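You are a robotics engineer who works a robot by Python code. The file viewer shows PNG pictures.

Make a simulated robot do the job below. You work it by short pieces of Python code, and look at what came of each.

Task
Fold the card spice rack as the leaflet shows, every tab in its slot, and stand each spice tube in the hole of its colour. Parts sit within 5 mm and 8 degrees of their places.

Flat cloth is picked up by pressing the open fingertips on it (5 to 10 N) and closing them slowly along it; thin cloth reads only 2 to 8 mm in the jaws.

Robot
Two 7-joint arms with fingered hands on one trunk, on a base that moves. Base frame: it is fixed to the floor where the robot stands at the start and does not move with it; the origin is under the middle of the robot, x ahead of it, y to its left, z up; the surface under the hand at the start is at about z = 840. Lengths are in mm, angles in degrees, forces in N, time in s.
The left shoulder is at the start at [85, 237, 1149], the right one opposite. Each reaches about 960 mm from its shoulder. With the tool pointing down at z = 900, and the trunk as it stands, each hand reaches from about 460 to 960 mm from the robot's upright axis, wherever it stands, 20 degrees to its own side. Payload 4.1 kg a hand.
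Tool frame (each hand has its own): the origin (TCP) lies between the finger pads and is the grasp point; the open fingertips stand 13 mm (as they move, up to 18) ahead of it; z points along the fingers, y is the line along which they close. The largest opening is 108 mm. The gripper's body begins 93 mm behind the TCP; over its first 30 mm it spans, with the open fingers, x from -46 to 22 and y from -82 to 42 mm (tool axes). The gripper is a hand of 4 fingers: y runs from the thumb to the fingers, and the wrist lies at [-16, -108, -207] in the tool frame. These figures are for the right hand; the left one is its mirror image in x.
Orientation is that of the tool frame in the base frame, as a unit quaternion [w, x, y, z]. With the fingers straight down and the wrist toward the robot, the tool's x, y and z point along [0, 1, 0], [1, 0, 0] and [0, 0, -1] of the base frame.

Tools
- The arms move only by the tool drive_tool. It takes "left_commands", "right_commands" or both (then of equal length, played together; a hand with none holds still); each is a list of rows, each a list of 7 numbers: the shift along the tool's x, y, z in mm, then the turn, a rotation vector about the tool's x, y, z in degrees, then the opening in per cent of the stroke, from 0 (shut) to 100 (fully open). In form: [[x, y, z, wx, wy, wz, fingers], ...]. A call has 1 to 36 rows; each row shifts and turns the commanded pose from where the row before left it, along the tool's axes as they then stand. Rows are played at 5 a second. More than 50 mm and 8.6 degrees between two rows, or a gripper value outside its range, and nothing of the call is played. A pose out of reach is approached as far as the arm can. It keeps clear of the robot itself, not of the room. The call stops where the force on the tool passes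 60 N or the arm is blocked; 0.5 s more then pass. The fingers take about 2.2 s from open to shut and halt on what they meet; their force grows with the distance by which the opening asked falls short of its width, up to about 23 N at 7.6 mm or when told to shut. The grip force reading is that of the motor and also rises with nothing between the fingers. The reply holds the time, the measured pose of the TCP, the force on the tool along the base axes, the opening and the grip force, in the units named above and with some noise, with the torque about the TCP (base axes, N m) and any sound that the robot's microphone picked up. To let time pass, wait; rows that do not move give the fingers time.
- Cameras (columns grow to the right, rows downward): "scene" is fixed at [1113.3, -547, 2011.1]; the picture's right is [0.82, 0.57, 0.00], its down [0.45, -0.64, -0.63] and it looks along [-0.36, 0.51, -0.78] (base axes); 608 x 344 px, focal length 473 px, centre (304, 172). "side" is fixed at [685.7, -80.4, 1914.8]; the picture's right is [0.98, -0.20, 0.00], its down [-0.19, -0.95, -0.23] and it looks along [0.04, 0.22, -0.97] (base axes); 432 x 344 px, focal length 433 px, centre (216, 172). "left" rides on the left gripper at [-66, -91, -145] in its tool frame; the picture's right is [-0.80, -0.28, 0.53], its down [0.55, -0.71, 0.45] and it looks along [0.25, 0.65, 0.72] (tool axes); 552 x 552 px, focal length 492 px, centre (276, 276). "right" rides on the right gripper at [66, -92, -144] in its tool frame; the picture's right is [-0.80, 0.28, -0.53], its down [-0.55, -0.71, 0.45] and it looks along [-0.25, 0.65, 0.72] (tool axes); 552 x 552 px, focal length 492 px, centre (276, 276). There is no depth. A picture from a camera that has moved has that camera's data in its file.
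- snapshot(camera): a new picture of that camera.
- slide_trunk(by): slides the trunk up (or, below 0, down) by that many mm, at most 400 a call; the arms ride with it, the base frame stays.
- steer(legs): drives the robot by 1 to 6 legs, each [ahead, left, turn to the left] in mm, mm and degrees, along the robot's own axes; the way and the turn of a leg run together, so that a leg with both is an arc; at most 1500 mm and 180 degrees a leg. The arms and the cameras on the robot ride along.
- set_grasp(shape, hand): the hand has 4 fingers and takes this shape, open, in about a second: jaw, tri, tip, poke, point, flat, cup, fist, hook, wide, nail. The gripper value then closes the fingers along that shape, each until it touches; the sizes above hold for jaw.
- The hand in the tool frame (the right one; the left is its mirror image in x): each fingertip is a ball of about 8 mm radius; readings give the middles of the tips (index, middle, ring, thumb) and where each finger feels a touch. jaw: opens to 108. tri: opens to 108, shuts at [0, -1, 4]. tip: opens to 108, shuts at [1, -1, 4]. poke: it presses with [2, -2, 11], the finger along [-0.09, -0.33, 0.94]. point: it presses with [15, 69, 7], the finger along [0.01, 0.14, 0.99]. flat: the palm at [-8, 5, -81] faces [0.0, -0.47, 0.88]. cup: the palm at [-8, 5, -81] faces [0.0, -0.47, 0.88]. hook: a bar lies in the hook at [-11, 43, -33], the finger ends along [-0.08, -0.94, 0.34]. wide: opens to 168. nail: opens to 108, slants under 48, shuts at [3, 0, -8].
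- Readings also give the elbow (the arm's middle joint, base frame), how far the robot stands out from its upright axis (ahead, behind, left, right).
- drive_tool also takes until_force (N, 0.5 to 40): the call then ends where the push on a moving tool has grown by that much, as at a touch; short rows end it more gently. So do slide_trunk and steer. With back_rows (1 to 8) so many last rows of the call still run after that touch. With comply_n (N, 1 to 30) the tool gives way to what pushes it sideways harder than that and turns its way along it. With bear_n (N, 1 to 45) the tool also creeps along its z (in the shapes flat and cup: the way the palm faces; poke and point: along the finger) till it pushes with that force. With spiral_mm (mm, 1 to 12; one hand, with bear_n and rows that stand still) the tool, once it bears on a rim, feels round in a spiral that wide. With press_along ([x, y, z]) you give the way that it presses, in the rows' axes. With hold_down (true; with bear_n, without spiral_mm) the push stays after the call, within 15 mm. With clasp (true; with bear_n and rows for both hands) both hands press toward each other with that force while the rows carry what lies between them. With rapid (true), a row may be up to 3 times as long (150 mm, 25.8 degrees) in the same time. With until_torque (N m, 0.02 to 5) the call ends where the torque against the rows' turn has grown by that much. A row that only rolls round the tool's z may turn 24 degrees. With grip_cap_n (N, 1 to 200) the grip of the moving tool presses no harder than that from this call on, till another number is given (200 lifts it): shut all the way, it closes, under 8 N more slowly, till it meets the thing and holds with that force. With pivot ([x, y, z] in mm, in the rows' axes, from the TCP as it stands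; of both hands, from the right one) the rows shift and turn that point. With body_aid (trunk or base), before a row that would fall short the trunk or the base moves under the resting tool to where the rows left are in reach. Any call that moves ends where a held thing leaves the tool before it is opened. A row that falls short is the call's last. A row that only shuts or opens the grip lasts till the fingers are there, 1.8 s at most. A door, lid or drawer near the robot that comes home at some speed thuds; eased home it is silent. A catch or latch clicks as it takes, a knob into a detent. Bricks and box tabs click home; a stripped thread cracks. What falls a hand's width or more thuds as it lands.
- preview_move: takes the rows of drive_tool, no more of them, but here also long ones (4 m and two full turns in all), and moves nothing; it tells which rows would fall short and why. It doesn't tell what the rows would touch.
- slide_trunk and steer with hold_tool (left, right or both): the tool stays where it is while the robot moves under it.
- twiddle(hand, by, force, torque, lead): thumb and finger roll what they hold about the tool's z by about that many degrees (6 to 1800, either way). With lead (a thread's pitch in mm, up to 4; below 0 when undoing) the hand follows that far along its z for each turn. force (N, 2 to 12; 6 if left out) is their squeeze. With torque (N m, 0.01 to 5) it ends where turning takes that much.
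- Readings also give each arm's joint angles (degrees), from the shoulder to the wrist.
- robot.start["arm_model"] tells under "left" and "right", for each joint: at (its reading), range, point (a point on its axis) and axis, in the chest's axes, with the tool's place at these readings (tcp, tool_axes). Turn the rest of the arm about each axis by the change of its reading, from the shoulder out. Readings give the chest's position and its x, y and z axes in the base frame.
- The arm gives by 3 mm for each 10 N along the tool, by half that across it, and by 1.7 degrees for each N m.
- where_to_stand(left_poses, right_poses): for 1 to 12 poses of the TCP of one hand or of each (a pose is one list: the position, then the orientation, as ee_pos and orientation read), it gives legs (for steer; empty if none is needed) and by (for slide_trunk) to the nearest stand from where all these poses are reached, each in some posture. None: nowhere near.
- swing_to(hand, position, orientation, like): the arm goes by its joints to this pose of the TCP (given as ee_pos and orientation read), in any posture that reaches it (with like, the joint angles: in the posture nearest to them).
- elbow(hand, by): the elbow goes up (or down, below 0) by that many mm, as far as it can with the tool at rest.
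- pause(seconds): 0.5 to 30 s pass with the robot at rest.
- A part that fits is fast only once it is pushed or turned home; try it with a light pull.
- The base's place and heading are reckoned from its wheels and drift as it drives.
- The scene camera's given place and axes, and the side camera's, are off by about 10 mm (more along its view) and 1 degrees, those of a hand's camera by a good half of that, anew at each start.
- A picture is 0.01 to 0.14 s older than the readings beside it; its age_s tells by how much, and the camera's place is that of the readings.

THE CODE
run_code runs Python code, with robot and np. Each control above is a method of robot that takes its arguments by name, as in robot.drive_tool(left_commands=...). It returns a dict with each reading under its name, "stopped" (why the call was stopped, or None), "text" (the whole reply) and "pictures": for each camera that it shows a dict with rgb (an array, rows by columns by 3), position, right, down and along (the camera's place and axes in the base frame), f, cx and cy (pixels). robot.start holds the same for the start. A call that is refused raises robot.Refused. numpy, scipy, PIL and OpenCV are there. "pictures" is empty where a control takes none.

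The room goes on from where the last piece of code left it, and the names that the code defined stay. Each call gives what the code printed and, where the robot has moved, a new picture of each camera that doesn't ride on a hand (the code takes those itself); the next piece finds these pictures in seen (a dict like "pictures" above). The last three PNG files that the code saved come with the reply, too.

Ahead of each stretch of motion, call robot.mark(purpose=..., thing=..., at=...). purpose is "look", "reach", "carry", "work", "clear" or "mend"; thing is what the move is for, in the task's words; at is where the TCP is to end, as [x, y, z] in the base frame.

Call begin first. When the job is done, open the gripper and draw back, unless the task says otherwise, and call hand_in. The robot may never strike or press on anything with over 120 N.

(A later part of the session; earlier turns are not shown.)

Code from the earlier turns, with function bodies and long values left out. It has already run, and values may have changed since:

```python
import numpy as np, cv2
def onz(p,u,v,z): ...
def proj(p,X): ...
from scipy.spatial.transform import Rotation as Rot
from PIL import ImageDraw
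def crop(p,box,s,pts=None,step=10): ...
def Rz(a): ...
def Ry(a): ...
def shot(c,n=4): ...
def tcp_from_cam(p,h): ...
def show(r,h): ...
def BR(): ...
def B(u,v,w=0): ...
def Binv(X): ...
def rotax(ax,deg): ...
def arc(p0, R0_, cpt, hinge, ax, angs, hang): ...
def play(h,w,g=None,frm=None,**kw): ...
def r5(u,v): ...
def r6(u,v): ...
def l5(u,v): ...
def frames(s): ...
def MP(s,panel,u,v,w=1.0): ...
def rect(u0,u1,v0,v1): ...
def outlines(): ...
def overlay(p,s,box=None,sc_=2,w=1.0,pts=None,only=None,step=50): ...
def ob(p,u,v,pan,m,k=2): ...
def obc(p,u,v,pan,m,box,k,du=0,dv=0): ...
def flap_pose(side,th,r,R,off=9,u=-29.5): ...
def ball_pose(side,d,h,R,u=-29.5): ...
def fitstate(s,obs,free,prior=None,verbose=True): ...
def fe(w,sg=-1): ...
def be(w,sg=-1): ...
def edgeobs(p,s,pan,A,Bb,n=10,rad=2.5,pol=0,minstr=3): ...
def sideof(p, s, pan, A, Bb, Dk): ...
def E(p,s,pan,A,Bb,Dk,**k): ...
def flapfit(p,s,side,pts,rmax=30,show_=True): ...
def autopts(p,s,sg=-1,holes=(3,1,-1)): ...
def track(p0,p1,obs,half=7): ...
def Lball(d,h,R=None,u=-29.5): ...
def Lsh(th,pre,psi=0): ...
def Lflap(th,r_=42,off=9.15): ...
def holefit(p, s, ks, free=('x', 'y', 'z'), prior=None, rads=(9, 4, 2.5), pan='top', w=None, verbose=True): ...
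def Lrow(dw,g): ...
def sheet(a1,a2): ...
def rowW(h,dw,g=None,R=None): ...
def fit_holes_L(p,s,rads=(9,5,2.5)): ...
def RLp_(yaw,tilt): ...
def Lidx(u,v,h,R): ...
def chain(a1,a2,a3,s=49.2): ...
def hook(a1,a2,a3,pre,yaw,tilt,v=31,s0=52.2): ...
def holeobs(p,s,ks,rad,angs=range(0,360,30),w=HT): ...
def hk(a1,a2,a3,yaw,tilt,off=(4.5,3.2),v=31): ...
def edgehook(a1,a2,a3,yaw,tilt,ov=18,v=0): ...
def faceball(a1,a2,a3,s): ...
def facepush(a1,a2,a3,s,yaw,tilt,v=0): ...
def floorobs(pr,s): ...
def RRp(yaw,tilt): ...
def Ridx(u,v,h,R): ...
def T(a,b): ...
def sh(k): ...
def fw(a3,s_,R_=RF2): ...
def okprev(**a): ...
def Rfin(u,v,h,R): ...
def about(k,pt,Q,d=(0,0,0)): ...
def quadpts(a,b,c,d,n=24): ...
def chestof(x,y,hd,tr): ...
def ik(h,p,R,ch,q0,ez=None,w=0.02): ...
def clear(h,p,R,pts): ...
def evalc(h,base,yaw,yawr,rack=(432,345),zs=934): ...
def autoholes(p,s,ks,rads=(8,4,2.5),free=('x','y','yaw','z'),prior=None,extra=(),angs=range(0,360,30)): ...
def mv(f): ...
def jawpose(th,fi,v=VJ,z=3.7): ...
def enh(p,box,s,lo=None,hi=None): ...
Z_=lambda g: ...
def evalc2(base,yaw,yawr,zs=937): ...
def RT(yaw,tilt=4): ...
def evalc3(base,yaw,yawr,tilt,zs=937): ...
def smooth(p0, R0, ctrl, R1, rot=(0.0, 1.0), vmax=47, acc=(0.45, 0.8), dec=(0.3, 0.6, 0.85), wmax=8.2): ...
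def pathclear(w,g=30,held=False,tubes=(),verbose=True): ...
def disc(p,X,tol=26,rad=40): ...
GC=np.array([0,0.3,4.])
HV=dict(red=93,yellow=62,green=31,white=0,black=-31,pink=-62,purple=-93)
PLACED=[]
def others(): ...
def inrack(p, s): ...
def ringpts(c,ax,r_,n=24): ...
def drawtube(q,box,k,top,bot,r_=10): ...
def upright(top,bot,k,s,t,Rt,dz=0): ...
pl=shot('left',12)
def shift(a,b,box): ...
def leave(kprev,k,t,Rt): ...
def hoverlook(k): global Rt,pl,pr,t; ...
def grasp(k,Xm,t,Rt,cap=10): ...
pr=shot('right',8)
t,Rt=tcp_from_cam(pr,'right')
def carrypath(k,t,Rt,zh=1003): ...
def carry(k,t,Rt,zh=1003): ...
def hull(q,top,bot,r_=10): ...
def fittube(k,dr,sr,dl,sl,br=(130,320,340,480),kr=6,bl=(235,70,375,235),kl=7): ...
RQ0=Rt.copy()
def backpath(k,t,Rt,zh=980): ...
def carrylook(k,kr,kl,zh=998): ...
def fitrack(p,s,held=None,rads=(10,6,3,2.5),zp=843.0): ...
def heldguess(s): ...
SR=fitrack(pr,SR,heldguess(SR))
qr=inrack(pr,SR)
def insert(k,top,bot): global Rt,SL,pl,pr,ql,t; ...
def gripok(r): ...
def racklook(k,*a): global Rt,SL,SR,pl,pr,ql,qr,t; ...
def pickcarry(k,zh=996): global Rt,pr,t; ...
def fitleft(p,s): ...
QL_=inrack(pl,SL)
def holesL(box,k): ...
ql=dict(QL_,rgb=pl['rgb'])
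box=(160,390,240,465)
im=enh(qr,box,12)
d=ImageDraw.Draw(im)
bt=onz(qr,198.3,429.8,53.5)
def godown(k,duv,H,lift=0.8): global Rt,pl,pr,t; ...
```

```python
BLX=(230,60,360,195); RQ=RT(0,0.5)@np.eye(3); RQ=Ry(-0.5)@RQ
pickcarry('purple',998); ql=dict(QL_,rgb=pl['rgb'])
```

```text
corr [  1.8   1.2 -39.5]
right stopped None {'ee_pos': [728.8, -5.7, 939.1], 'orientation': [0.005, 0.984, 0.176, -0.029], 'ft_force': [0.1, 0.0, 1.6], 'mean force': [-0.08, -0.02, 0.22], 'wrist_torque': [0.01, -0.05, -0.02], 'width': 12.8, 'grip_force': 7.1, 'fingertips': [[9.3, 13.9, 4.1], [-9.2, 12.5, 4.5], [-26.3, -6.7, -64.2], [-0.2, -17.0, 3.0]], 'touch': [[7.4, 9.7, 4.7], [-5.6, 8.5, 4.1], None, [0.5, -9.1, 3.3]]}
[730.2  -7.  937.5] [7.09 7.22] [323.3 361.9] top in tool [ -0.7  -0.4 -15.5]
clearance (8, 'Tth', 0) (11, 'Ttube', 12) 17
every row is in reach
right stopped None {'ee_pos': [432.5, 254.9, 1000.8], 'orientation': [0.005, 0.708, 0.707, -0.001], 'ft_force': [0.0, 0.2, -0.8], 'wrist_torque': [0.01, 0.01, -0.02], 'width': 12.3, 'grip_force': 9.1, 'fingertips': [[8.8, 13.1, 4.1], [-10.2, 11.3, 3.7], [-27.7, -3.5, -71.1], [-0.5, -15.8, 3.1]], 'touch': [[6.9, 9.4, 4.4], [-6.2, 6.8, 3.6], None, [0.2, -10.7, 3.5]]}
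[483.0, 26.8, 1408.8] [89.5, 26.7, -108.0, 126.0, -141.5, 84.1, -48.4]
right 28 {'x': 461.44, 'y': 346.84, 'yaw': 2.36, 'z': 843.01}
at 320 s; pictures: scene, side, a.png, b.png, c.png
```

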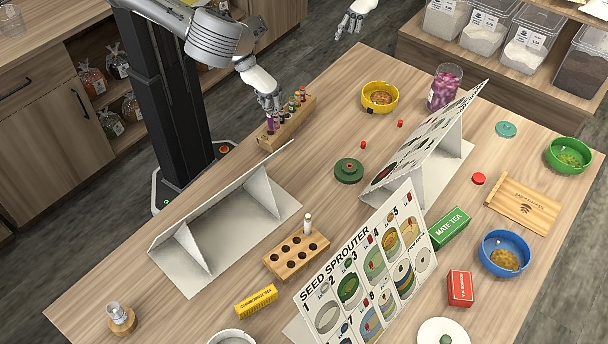

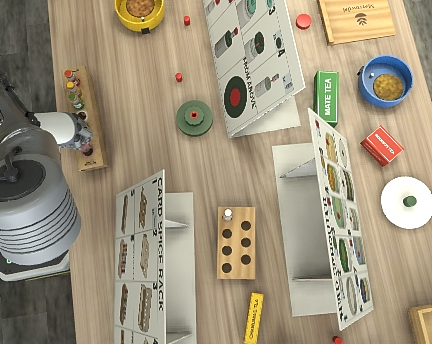

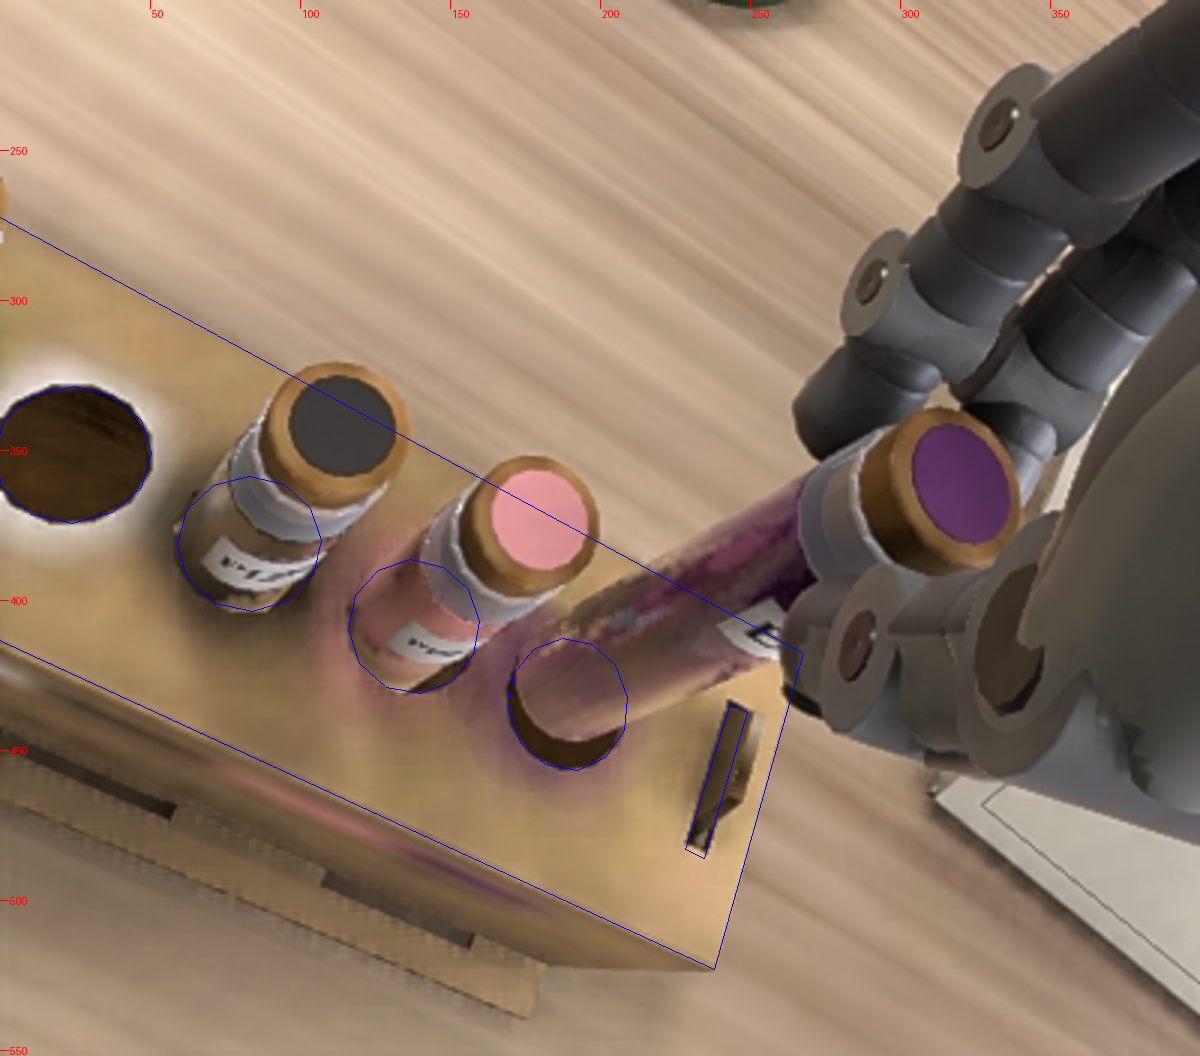

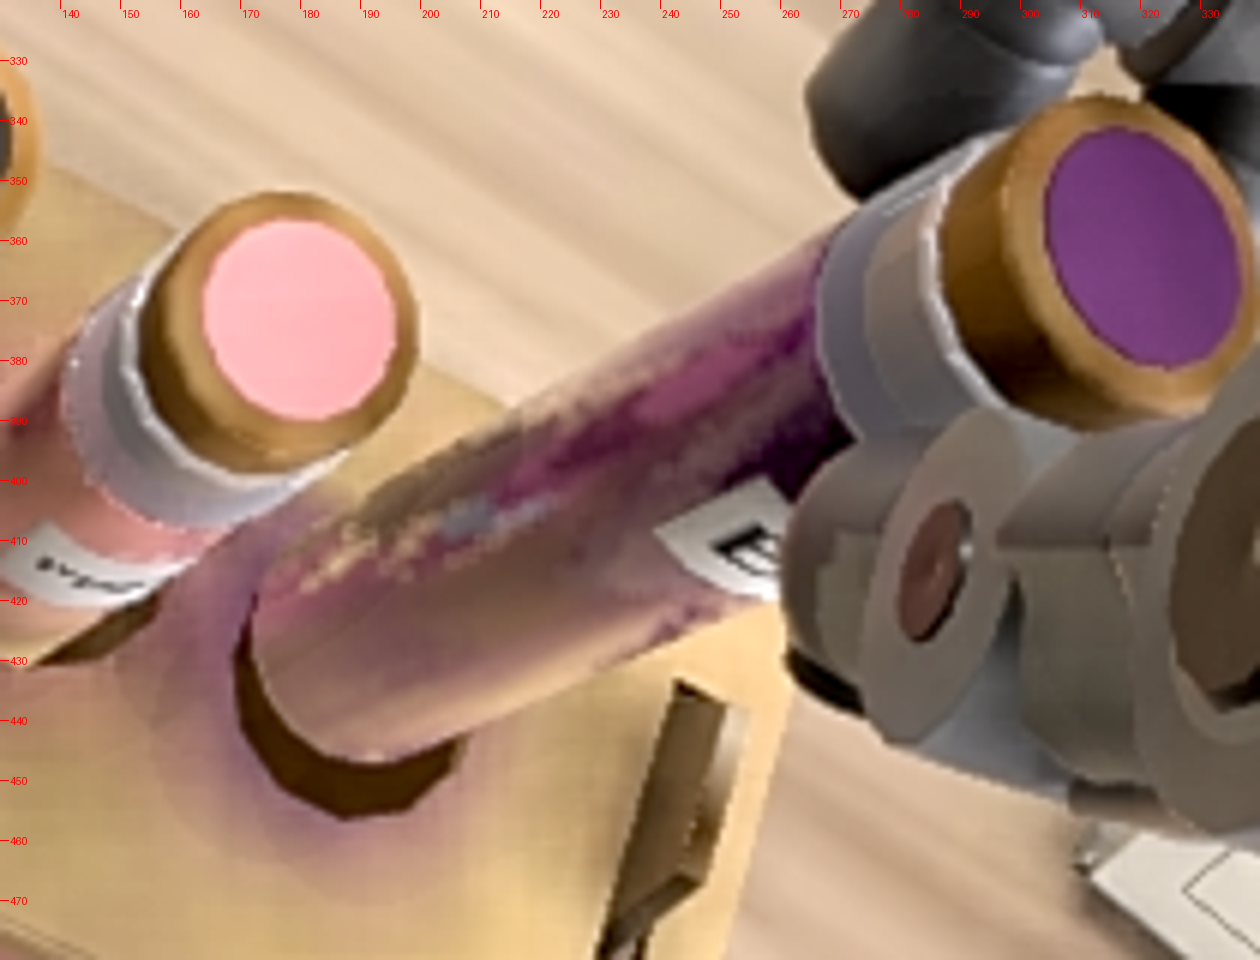

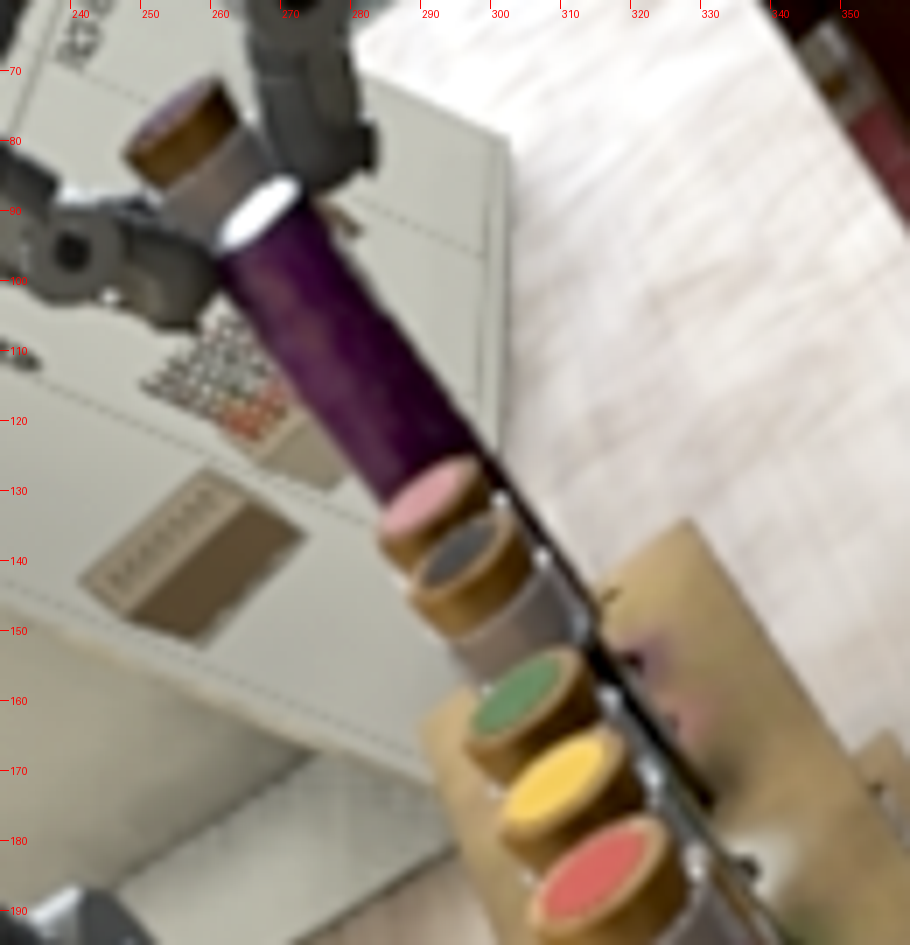

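```python
top,bot=fittube('purple',(1142,247),[(252,640),(258,595),(266,692),(305,740),(365,762),(420,753),(520,716),(620,670),(700,636),(365,497),(460,438),(560,380),(700,300),(800,245)],(173,115),[(330,228),(400,325),(470,425),(540,522),(240,305),(300,390),(365,483)],bl=BLX)
Q=Rz(SR['yaw']); o=np.array([SR['x'],SR['y'],SR['z']]); print('top in tool',(Rt.T@(o+Q@top-t)).round(1))
for k in('black','pink'):
    c,rr,_=disc(pr,o+Q@np.array([-30,HV[k],108.1])); print(k,(Q.T@(c-o)).round(1),rr.round(2))
```

```text
top [-32.  -90.  173.6] bot [-31.4 -87.6  66.7] L 106.9 [-0.2  0.3 -0.7 -0.6 -0.1  0.2  0.2 -0.1 -0.3 -0.4  0.1  1.   0.5  0.5
 -0.   0.5  0.5  0.3 -0.2 -0.6 -0.4 -0.5 -0.4 -1.6 -1.3 -0.9]
top in tool [  0.5  -1.  -15.4]
black [-30.7 -29.9 108.1] [7.12 7.16]
pink [-28.8 -61.  108.1] [7.13 7.32]
at 320 s; pictures: a.png, b.png
```

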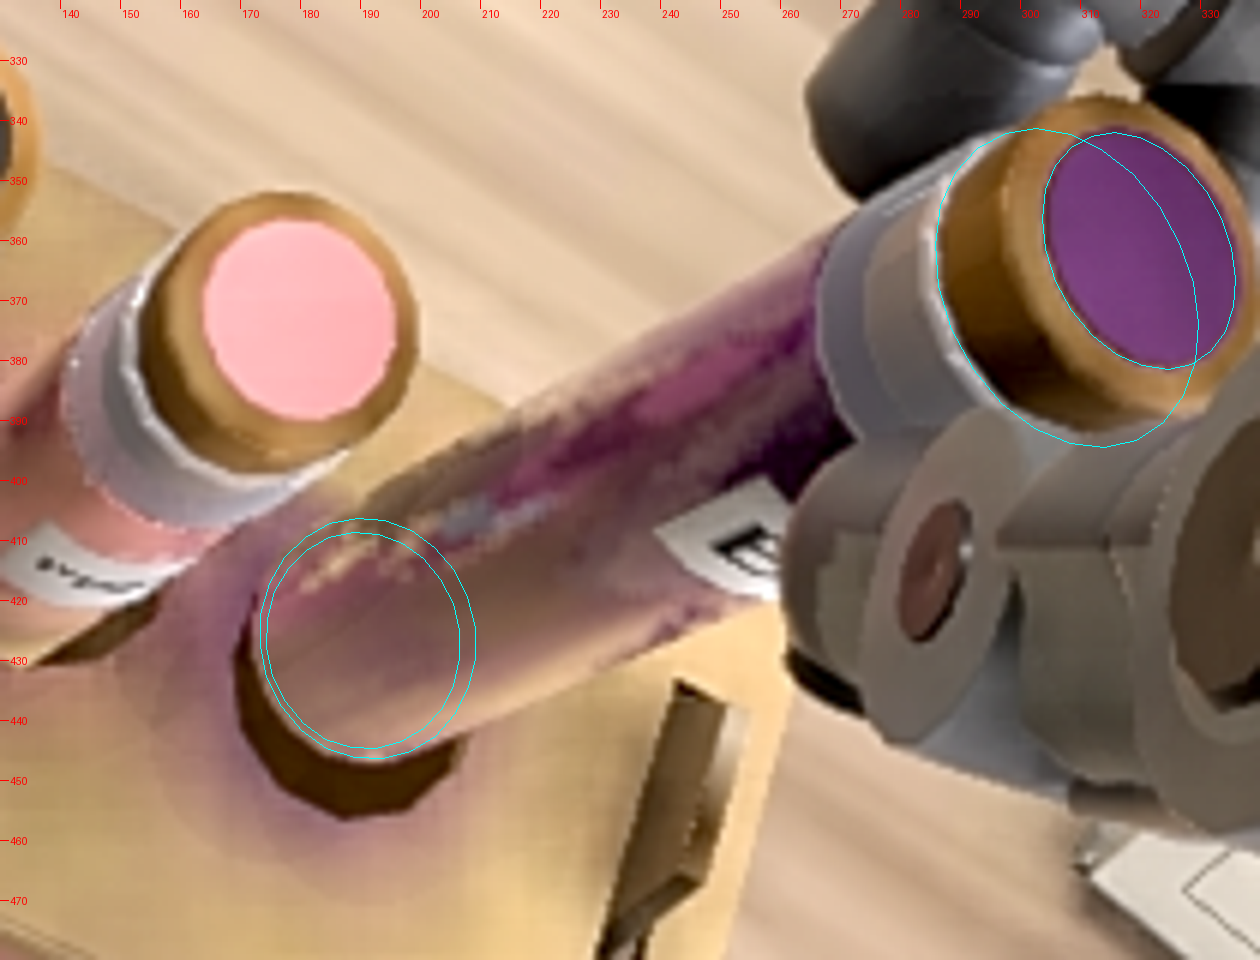

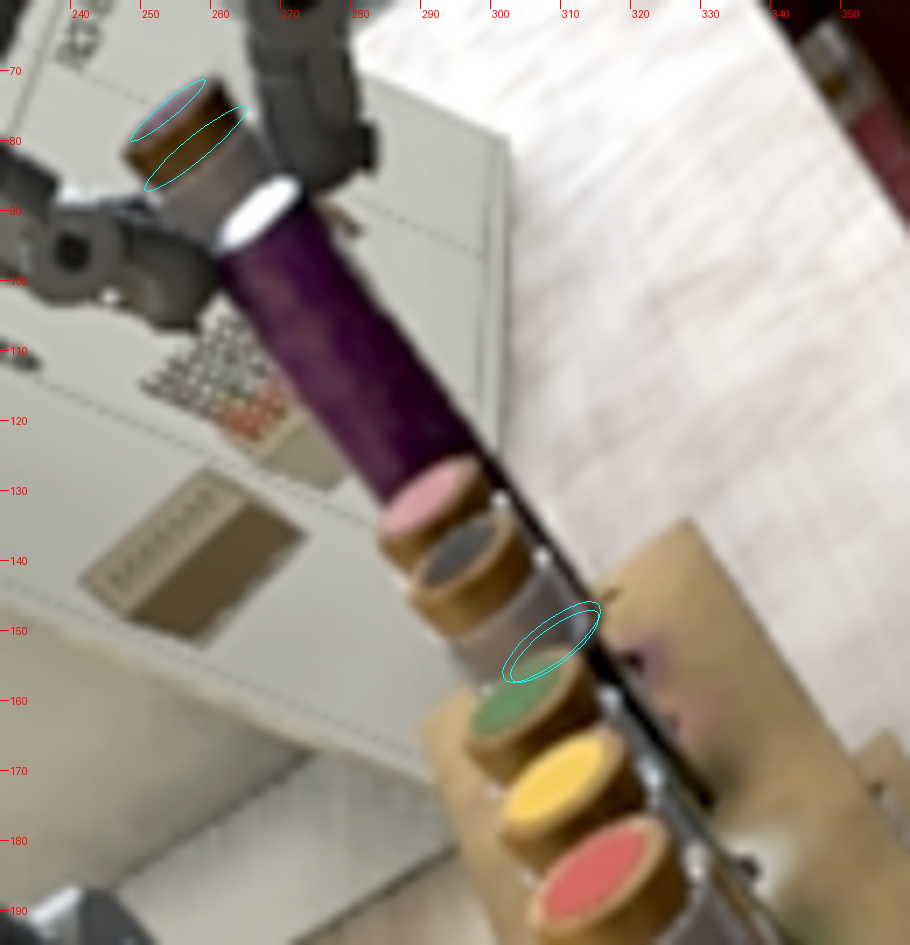

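```python
def torim(k,top,bot,h1=56):
    global ql,INH
    p1,R1=upright(top,bot,k,SR,t,Rt); H=bot[2]; print('corr',(p1-t).round(1),Rot.from_matrix(R1@Rt.T).as_rotvec(degrees=True).round(1))
    Q=Rz(SR['yaw']); o=np.array([SR['x'],SR['y'],SR['z']]); INH=[Rt.T@(o+Q@x-t) for x in(top,bot)]
    w=[(p1+[0,0,h_-H],R1) for h_ in((H+h1)/2,h1)]
    robot.mark(purpose='carry',thing=k+' spice tube',at=[float(x) for x in (p1+[0,0,1.15-H]).round(0)])
    r=play('right',w,0,frm=(t,Rt))
    racklook(k); ql=dict(QL_,rgb=pl['rgb'])
    Q=Rz(SR['yaw']); o=np.array([SR['x'],SR['y'],SR['z']]); tp,bt=[Q.T@(t+Rt@x-o) for x in INH]; print('top',tp.round(1),'bot',bt.round(1))
    box=(150,385,235,465); im=enh(qr,box,12); im.save('/tmp/a.png'); d=ImageDraw.Draw(im)
    d.line([tuple((proj(qr,x)-box[:2])*12) for x in ringpts(np.array([-30,HV[k],53.15]),np.array([0,0,1.]),11.5)],fill=(0,0,255))
    d.line([tuple((proj(qr,x)-box[:2])*12) for x in ringpts(bt,tp-bt,10.35)],fill=(0,255,255)); im.save('/tmp/b.png'); return tp,bt
tp,bt=torim('purple',top,bot)
```

```text
corr [ 2.  -3.3  0. ] [-1.3  0.3 -0. ]
right stopped None {'ee_pos': [435.4, 249.9, 989.9], 'orientation': [0.011, 0.707, 0.707, -0.007], 'ft_force': [-0.6, -0.6, -0.9], 'wrist_torque': [0.01, -0.01, 0.0], 'width': 12.6, 'grip_force': 8.9, 'fingertips': [[8.8, 13.1, 4.1], [-10.2, 11.3, 3.7], [-27.7, -3.5, -71.1], [-0.5, -15.8, 3.1]], 'touch': [[6.6, 9.3, 3.9], [-6.7, 7.1, 4.2], None, [-0.4, -9.6, 2.4]]}
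right 26 {'x': 460.42, 'y': 348.26, 'yaw': 2.43, 'z': 842.86}
top [-29.6 -94.6 162.8] bot [-29.  -94.   55.9]
at 321 s; pictures: scene, side, a.png, b.png
```

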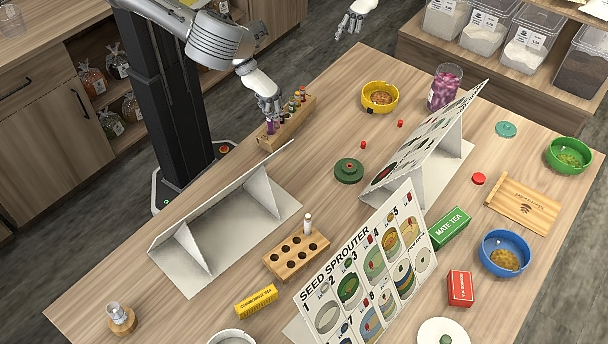

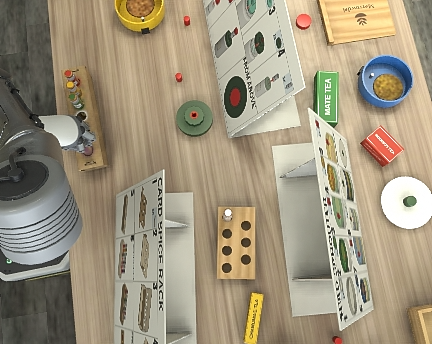

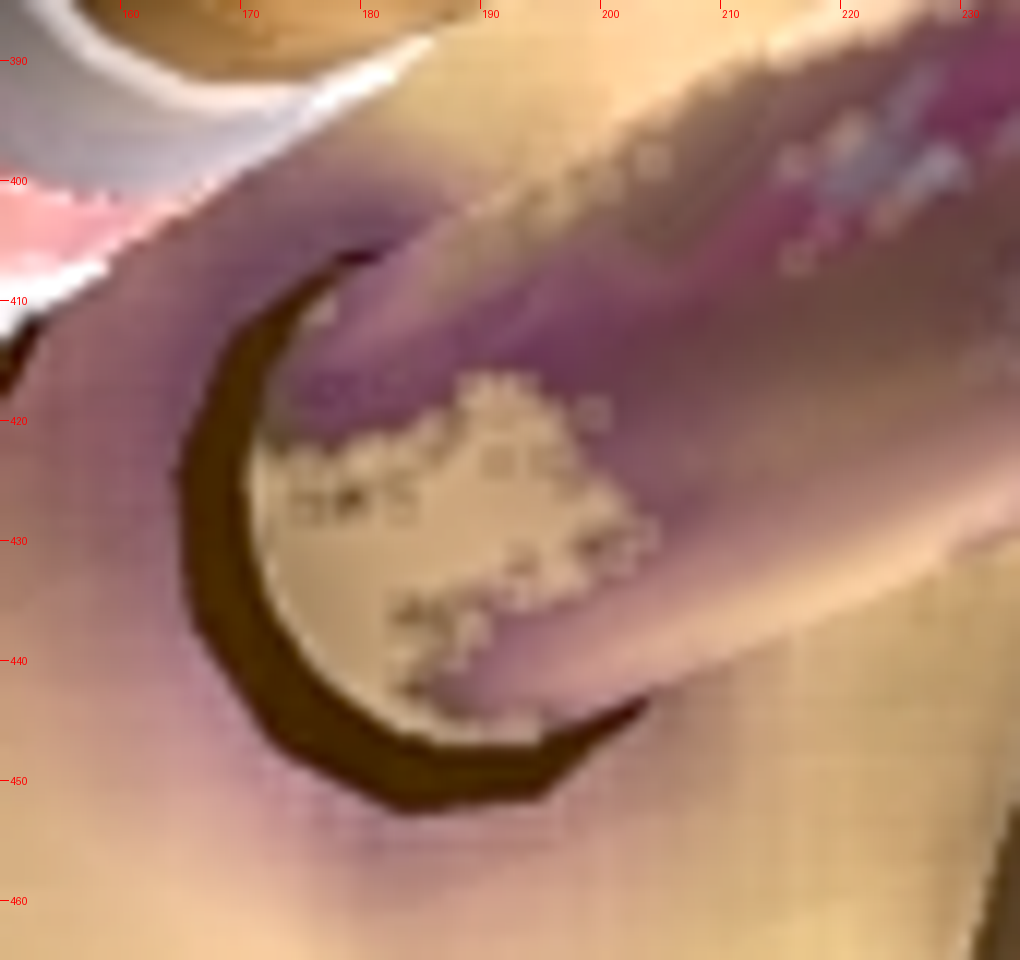

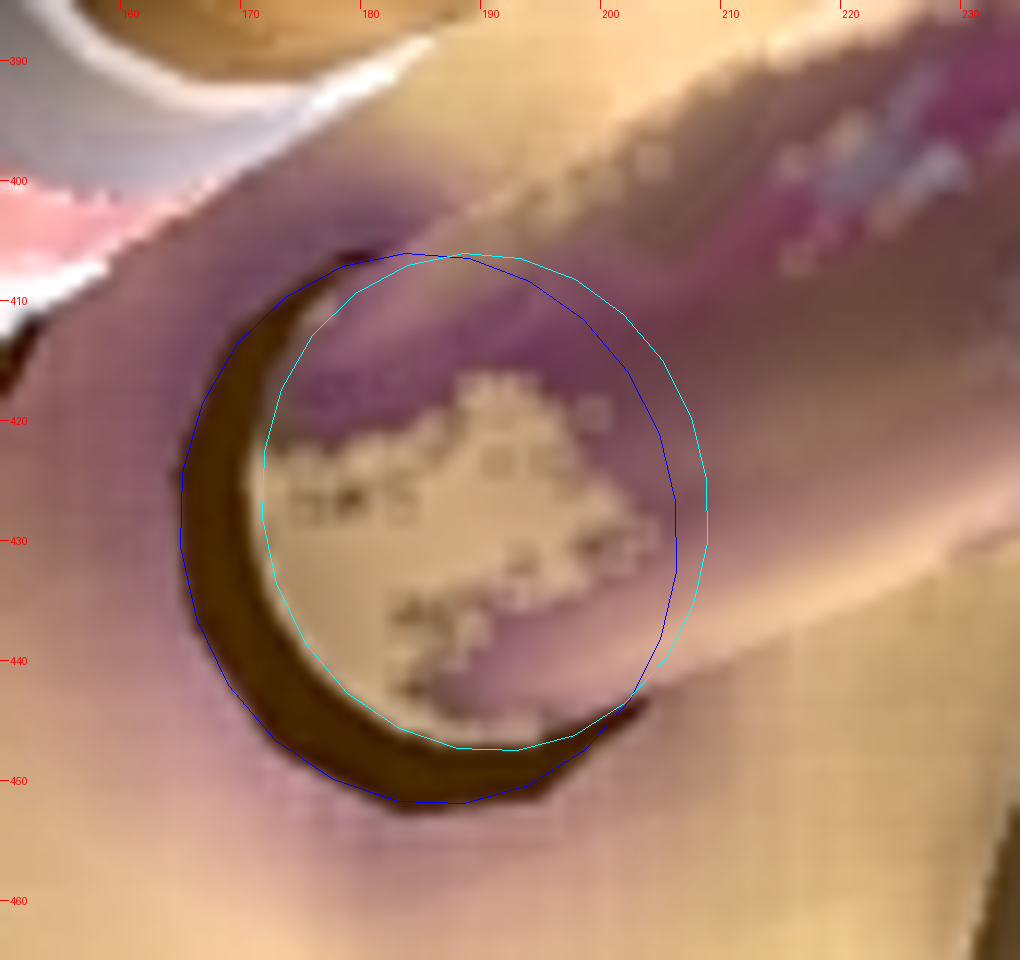

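```python
r=godown('purple',(-0.7,0.4),55.9,lift=-0.8)
```

```text
right stopped stopped in row 8 (right hand): the force on the tool changed by as much as was asked; the commanded pose now lies on the row's line, as far along as the tool got {'ee_pos': [434.6, 250.4, 936.5], 'orientation': [0.01, 0.708, 0.706, -0.008], 'ft_force': [-0.5, 0.3, 1.2], 'wrist_torque': [0.0, 0.02, -0.04], 'width': 12.1, 'grip_force': 8.9, 'fingertips': [[8.8, 13.1, 4.1], [-9.3, 11.1, 4.3], [-27.7, -3.5, -71.1], [-0.4, -17.0, 2.6]], 'touch': [[6.6, 8.1, 4.0], [-4.5, 7.3, 3.0], None, [0.3, -11.0, 2.3]]}
moved [ -0.2  -0.4 -55.1] bottom now 0.8
at 324 s; pictures: scene, side, a.png, b.png
```

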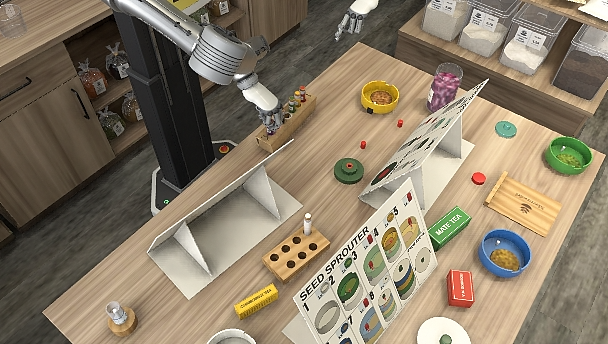

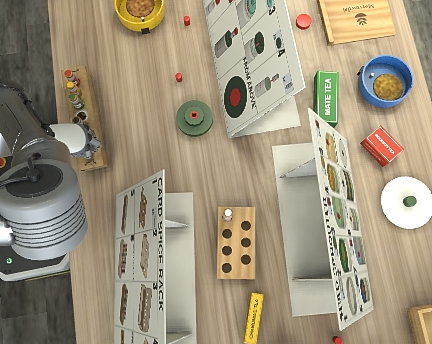

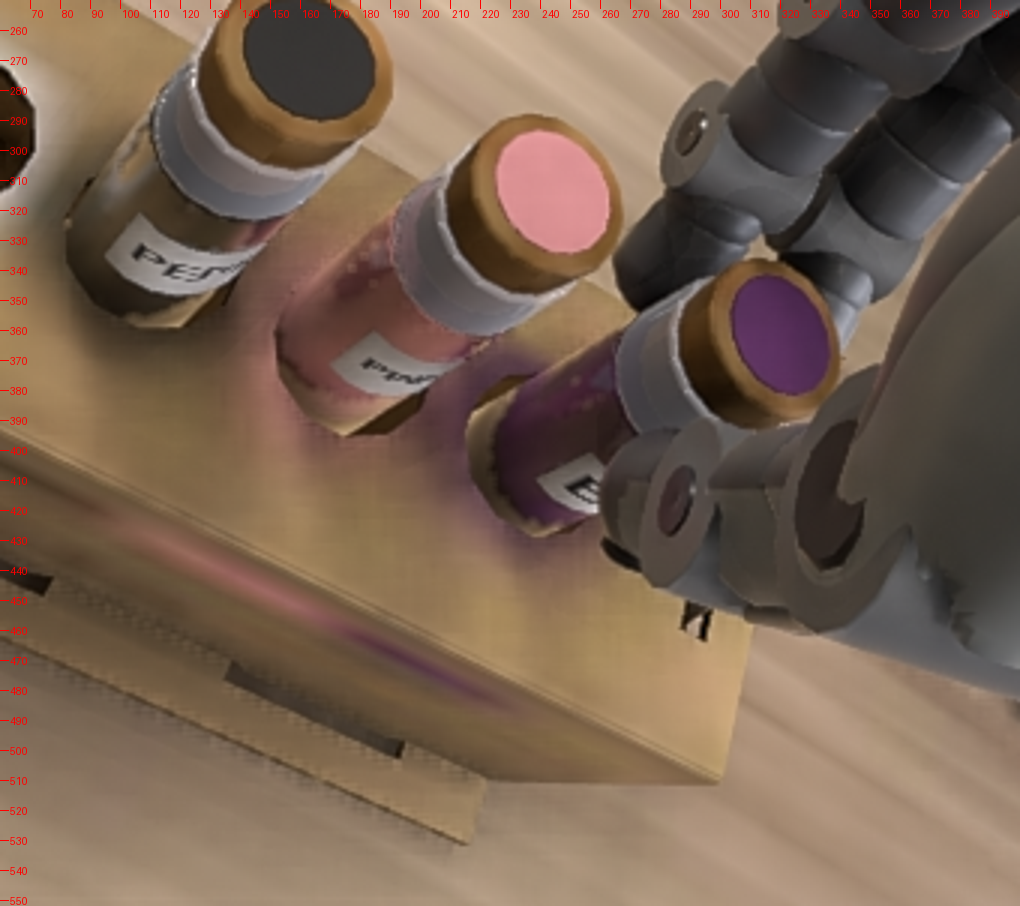

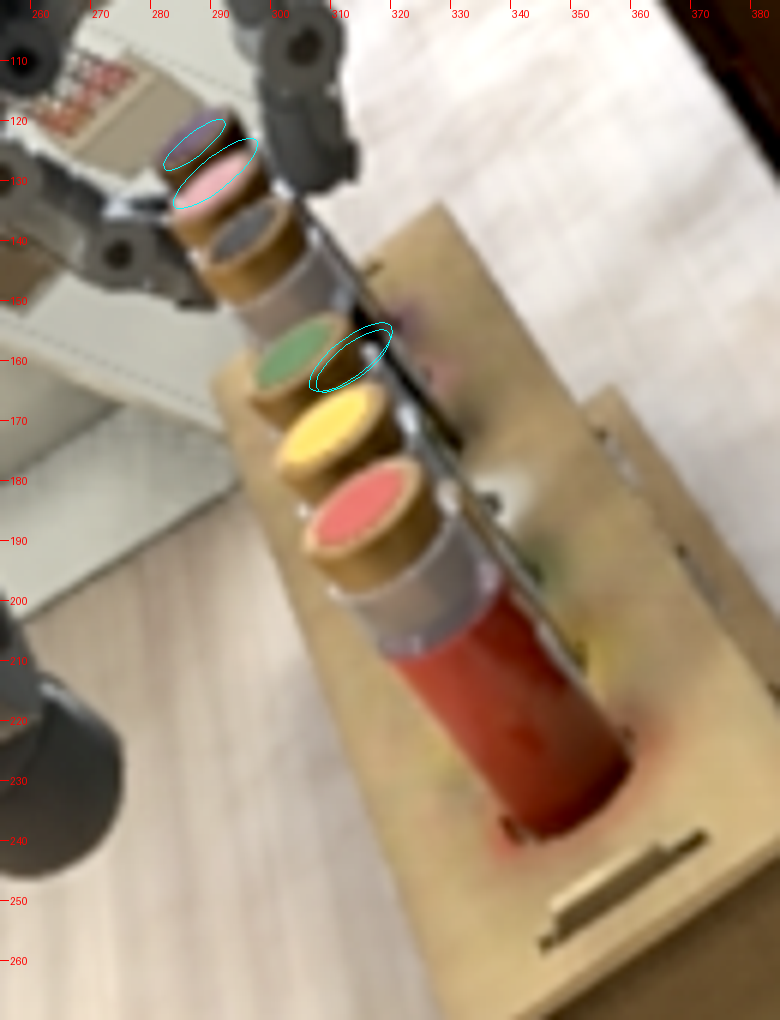

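```python
PLACED.append('purple'); RP=RT(-70,3); RQ=Rt.copy()
r=leave('purple','white',t,Rt); Xm=hoverlook('white')
```

```text
clearance (3, 'Tth', 0) (14, 'Tth', 13)
every row is in reach
35.1 None
right stopped None {'ee_pos': [737.9, 33.1, 977.7], 'orientation': [0.006, 0.984, 0.174, -0.028], 'ft_force': [-0.3, 0.0, -0.8], 'wrist_torque': [0.02, 0.02, 0.01], 'width': 31.7, 'grip_force': 0.0, 'fingertips': [[8.8, 24.8, 4.0], [-9.5, 23.3, 3.7], [-26.7, -7.3, -59.8], [-1.8, -25.5, 3.6]]}
[466.8, -37.4, 1362.3] [79.8, 34.2, -100.6, 54.2, -111.3, 78.5, -65.8]
tcp [739.5  32.  978.1] white [738.   31.4 953. ] [-0.3 -0.6 -0. ] [7.14 7.15] [233. 231. 230.]
at 329 s; pictures: scene, side, a.png, b.png
```

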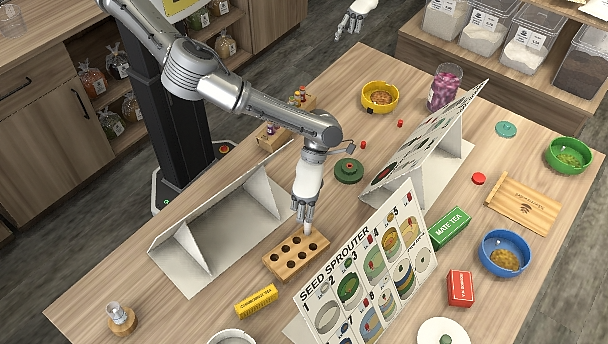

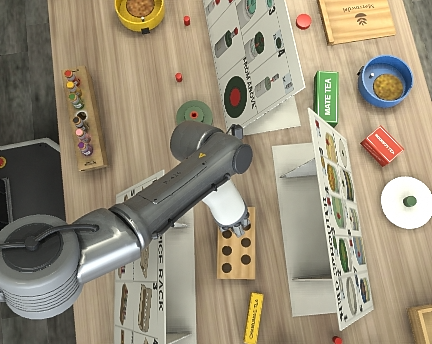

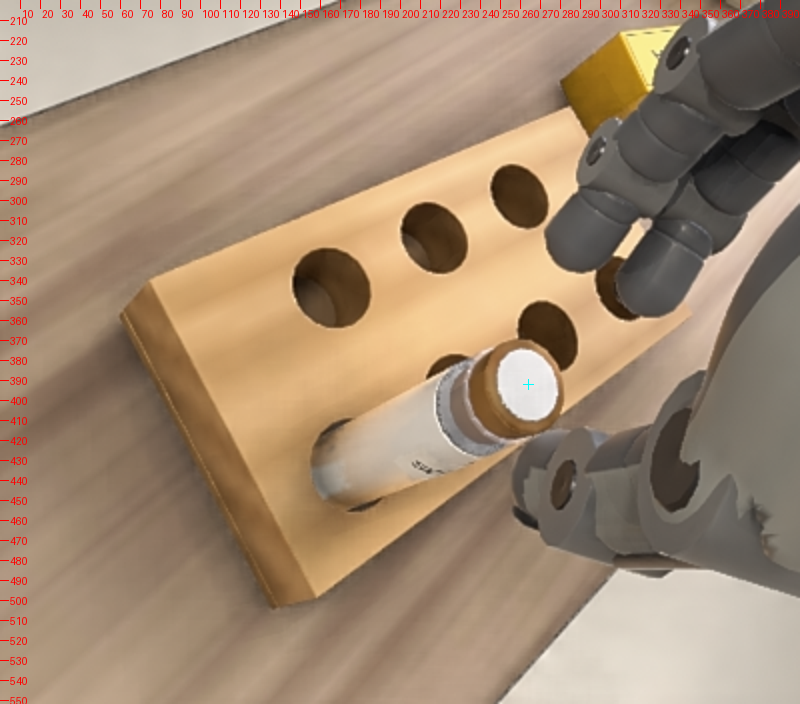

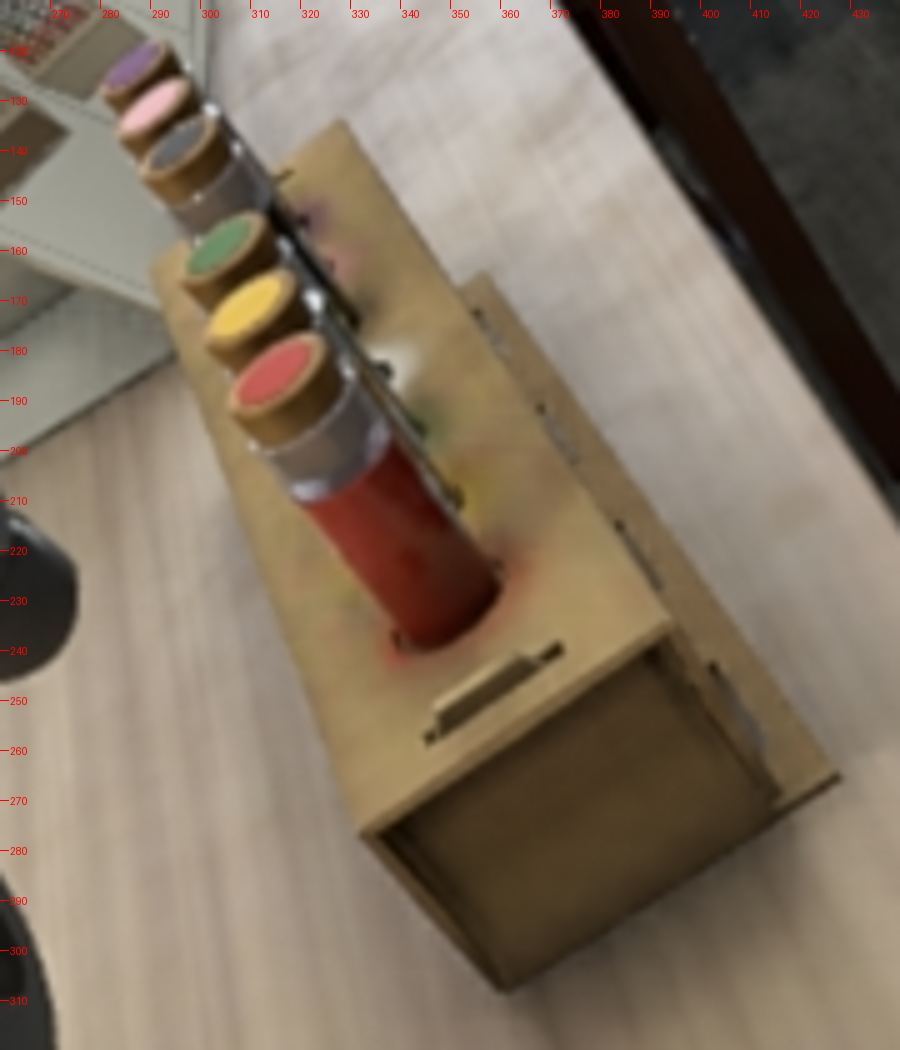

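```python
def carrypath(k,t,Rt,zh=1003):
    H=B(-30,HV[k],0)-RQ@GC; x,y=t[:2]
    ctrl=[(x,y,1005),(x,y,1072),((x+728)/2,y+45,1072),(725,175,1072),(640,290,1070),(H[0]+60,H[1]+1,1070),(H[0],H[1],1068),(H[0],H[1],zh)]
    return smooth(t,Rt,ctrl,RQ,rot=(0.2,0.82),acc=(0.25,0.45,0.75))
BLX=(235,75,375,220)
pickcarry('white',997); ql=dict(QL_,rgb=pl['rgb'])
```

```text
corr [ -1.4  -0.2 -41.6]
right stopped None {'ee_pos': [735.2, 30.4, 938.1], 'orientation': [0.005, 0.984, 0.174, -0.026], 'ft_force': [0.2, 0.1, 0.5], 'mean force': [-0.17, -0.16, 0.19], 'wrist_torque': [0.01, -0.01, -0.01], 'width': 14.9, 'grip_force': 6.4, 'fingertips': [[10.1, 16.2, 4.3], [-9.5, 12.3, 4.4], [-26.9, -6.9, -63.5], [-0.4, -16.6, 2.4]], 'touch': [[6.9, 11.5, 4.1], [-4.8, 7.3, 3.8], None, [1.3, -9.1, 2.8]]}
[735.3  30.6 938.2] [6.95 7.39] [319.2 352.4] top in tool [  1.6   2.5 -14.9]
clearance (11, 'Ttube', 15) (11, 'Ttube', 12) 17
every row is in reach
right stopped None {'ee_pos': [433.0, 349.1, 996.9], 'orientation': [0.009, 0.708, 0.706, -0.009], 'ft_force': [0.4, -0.9, -0.3], 'wrist_torque': [0.0, 0.02, -0.02], 'width': 12.9, 'grip_force': 6.3, 'fingertips': [[10.2, 15.5, 3.9], [-8.3, 10.1, 4.3], [-27.3, -5.0, -71.0], [0.4, -14.8, 3.0]], 'touch': [[9.8, 10.3, 4.4], [-3.6, 6.9, 3.1], None, [0.7, -9.3, 2.7]]}
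[479.7, 112.9, 1396.0] [91.4, 13.8, -103.6, 112.9, -133.8, 84.5, -50.7]
right 12 {'x': 460.04, 'y': 348.72, 'yaw': 2.6, 'z': 843.01}
at 336 s; pictures: scene, side, a.png, b.png, c.png
```

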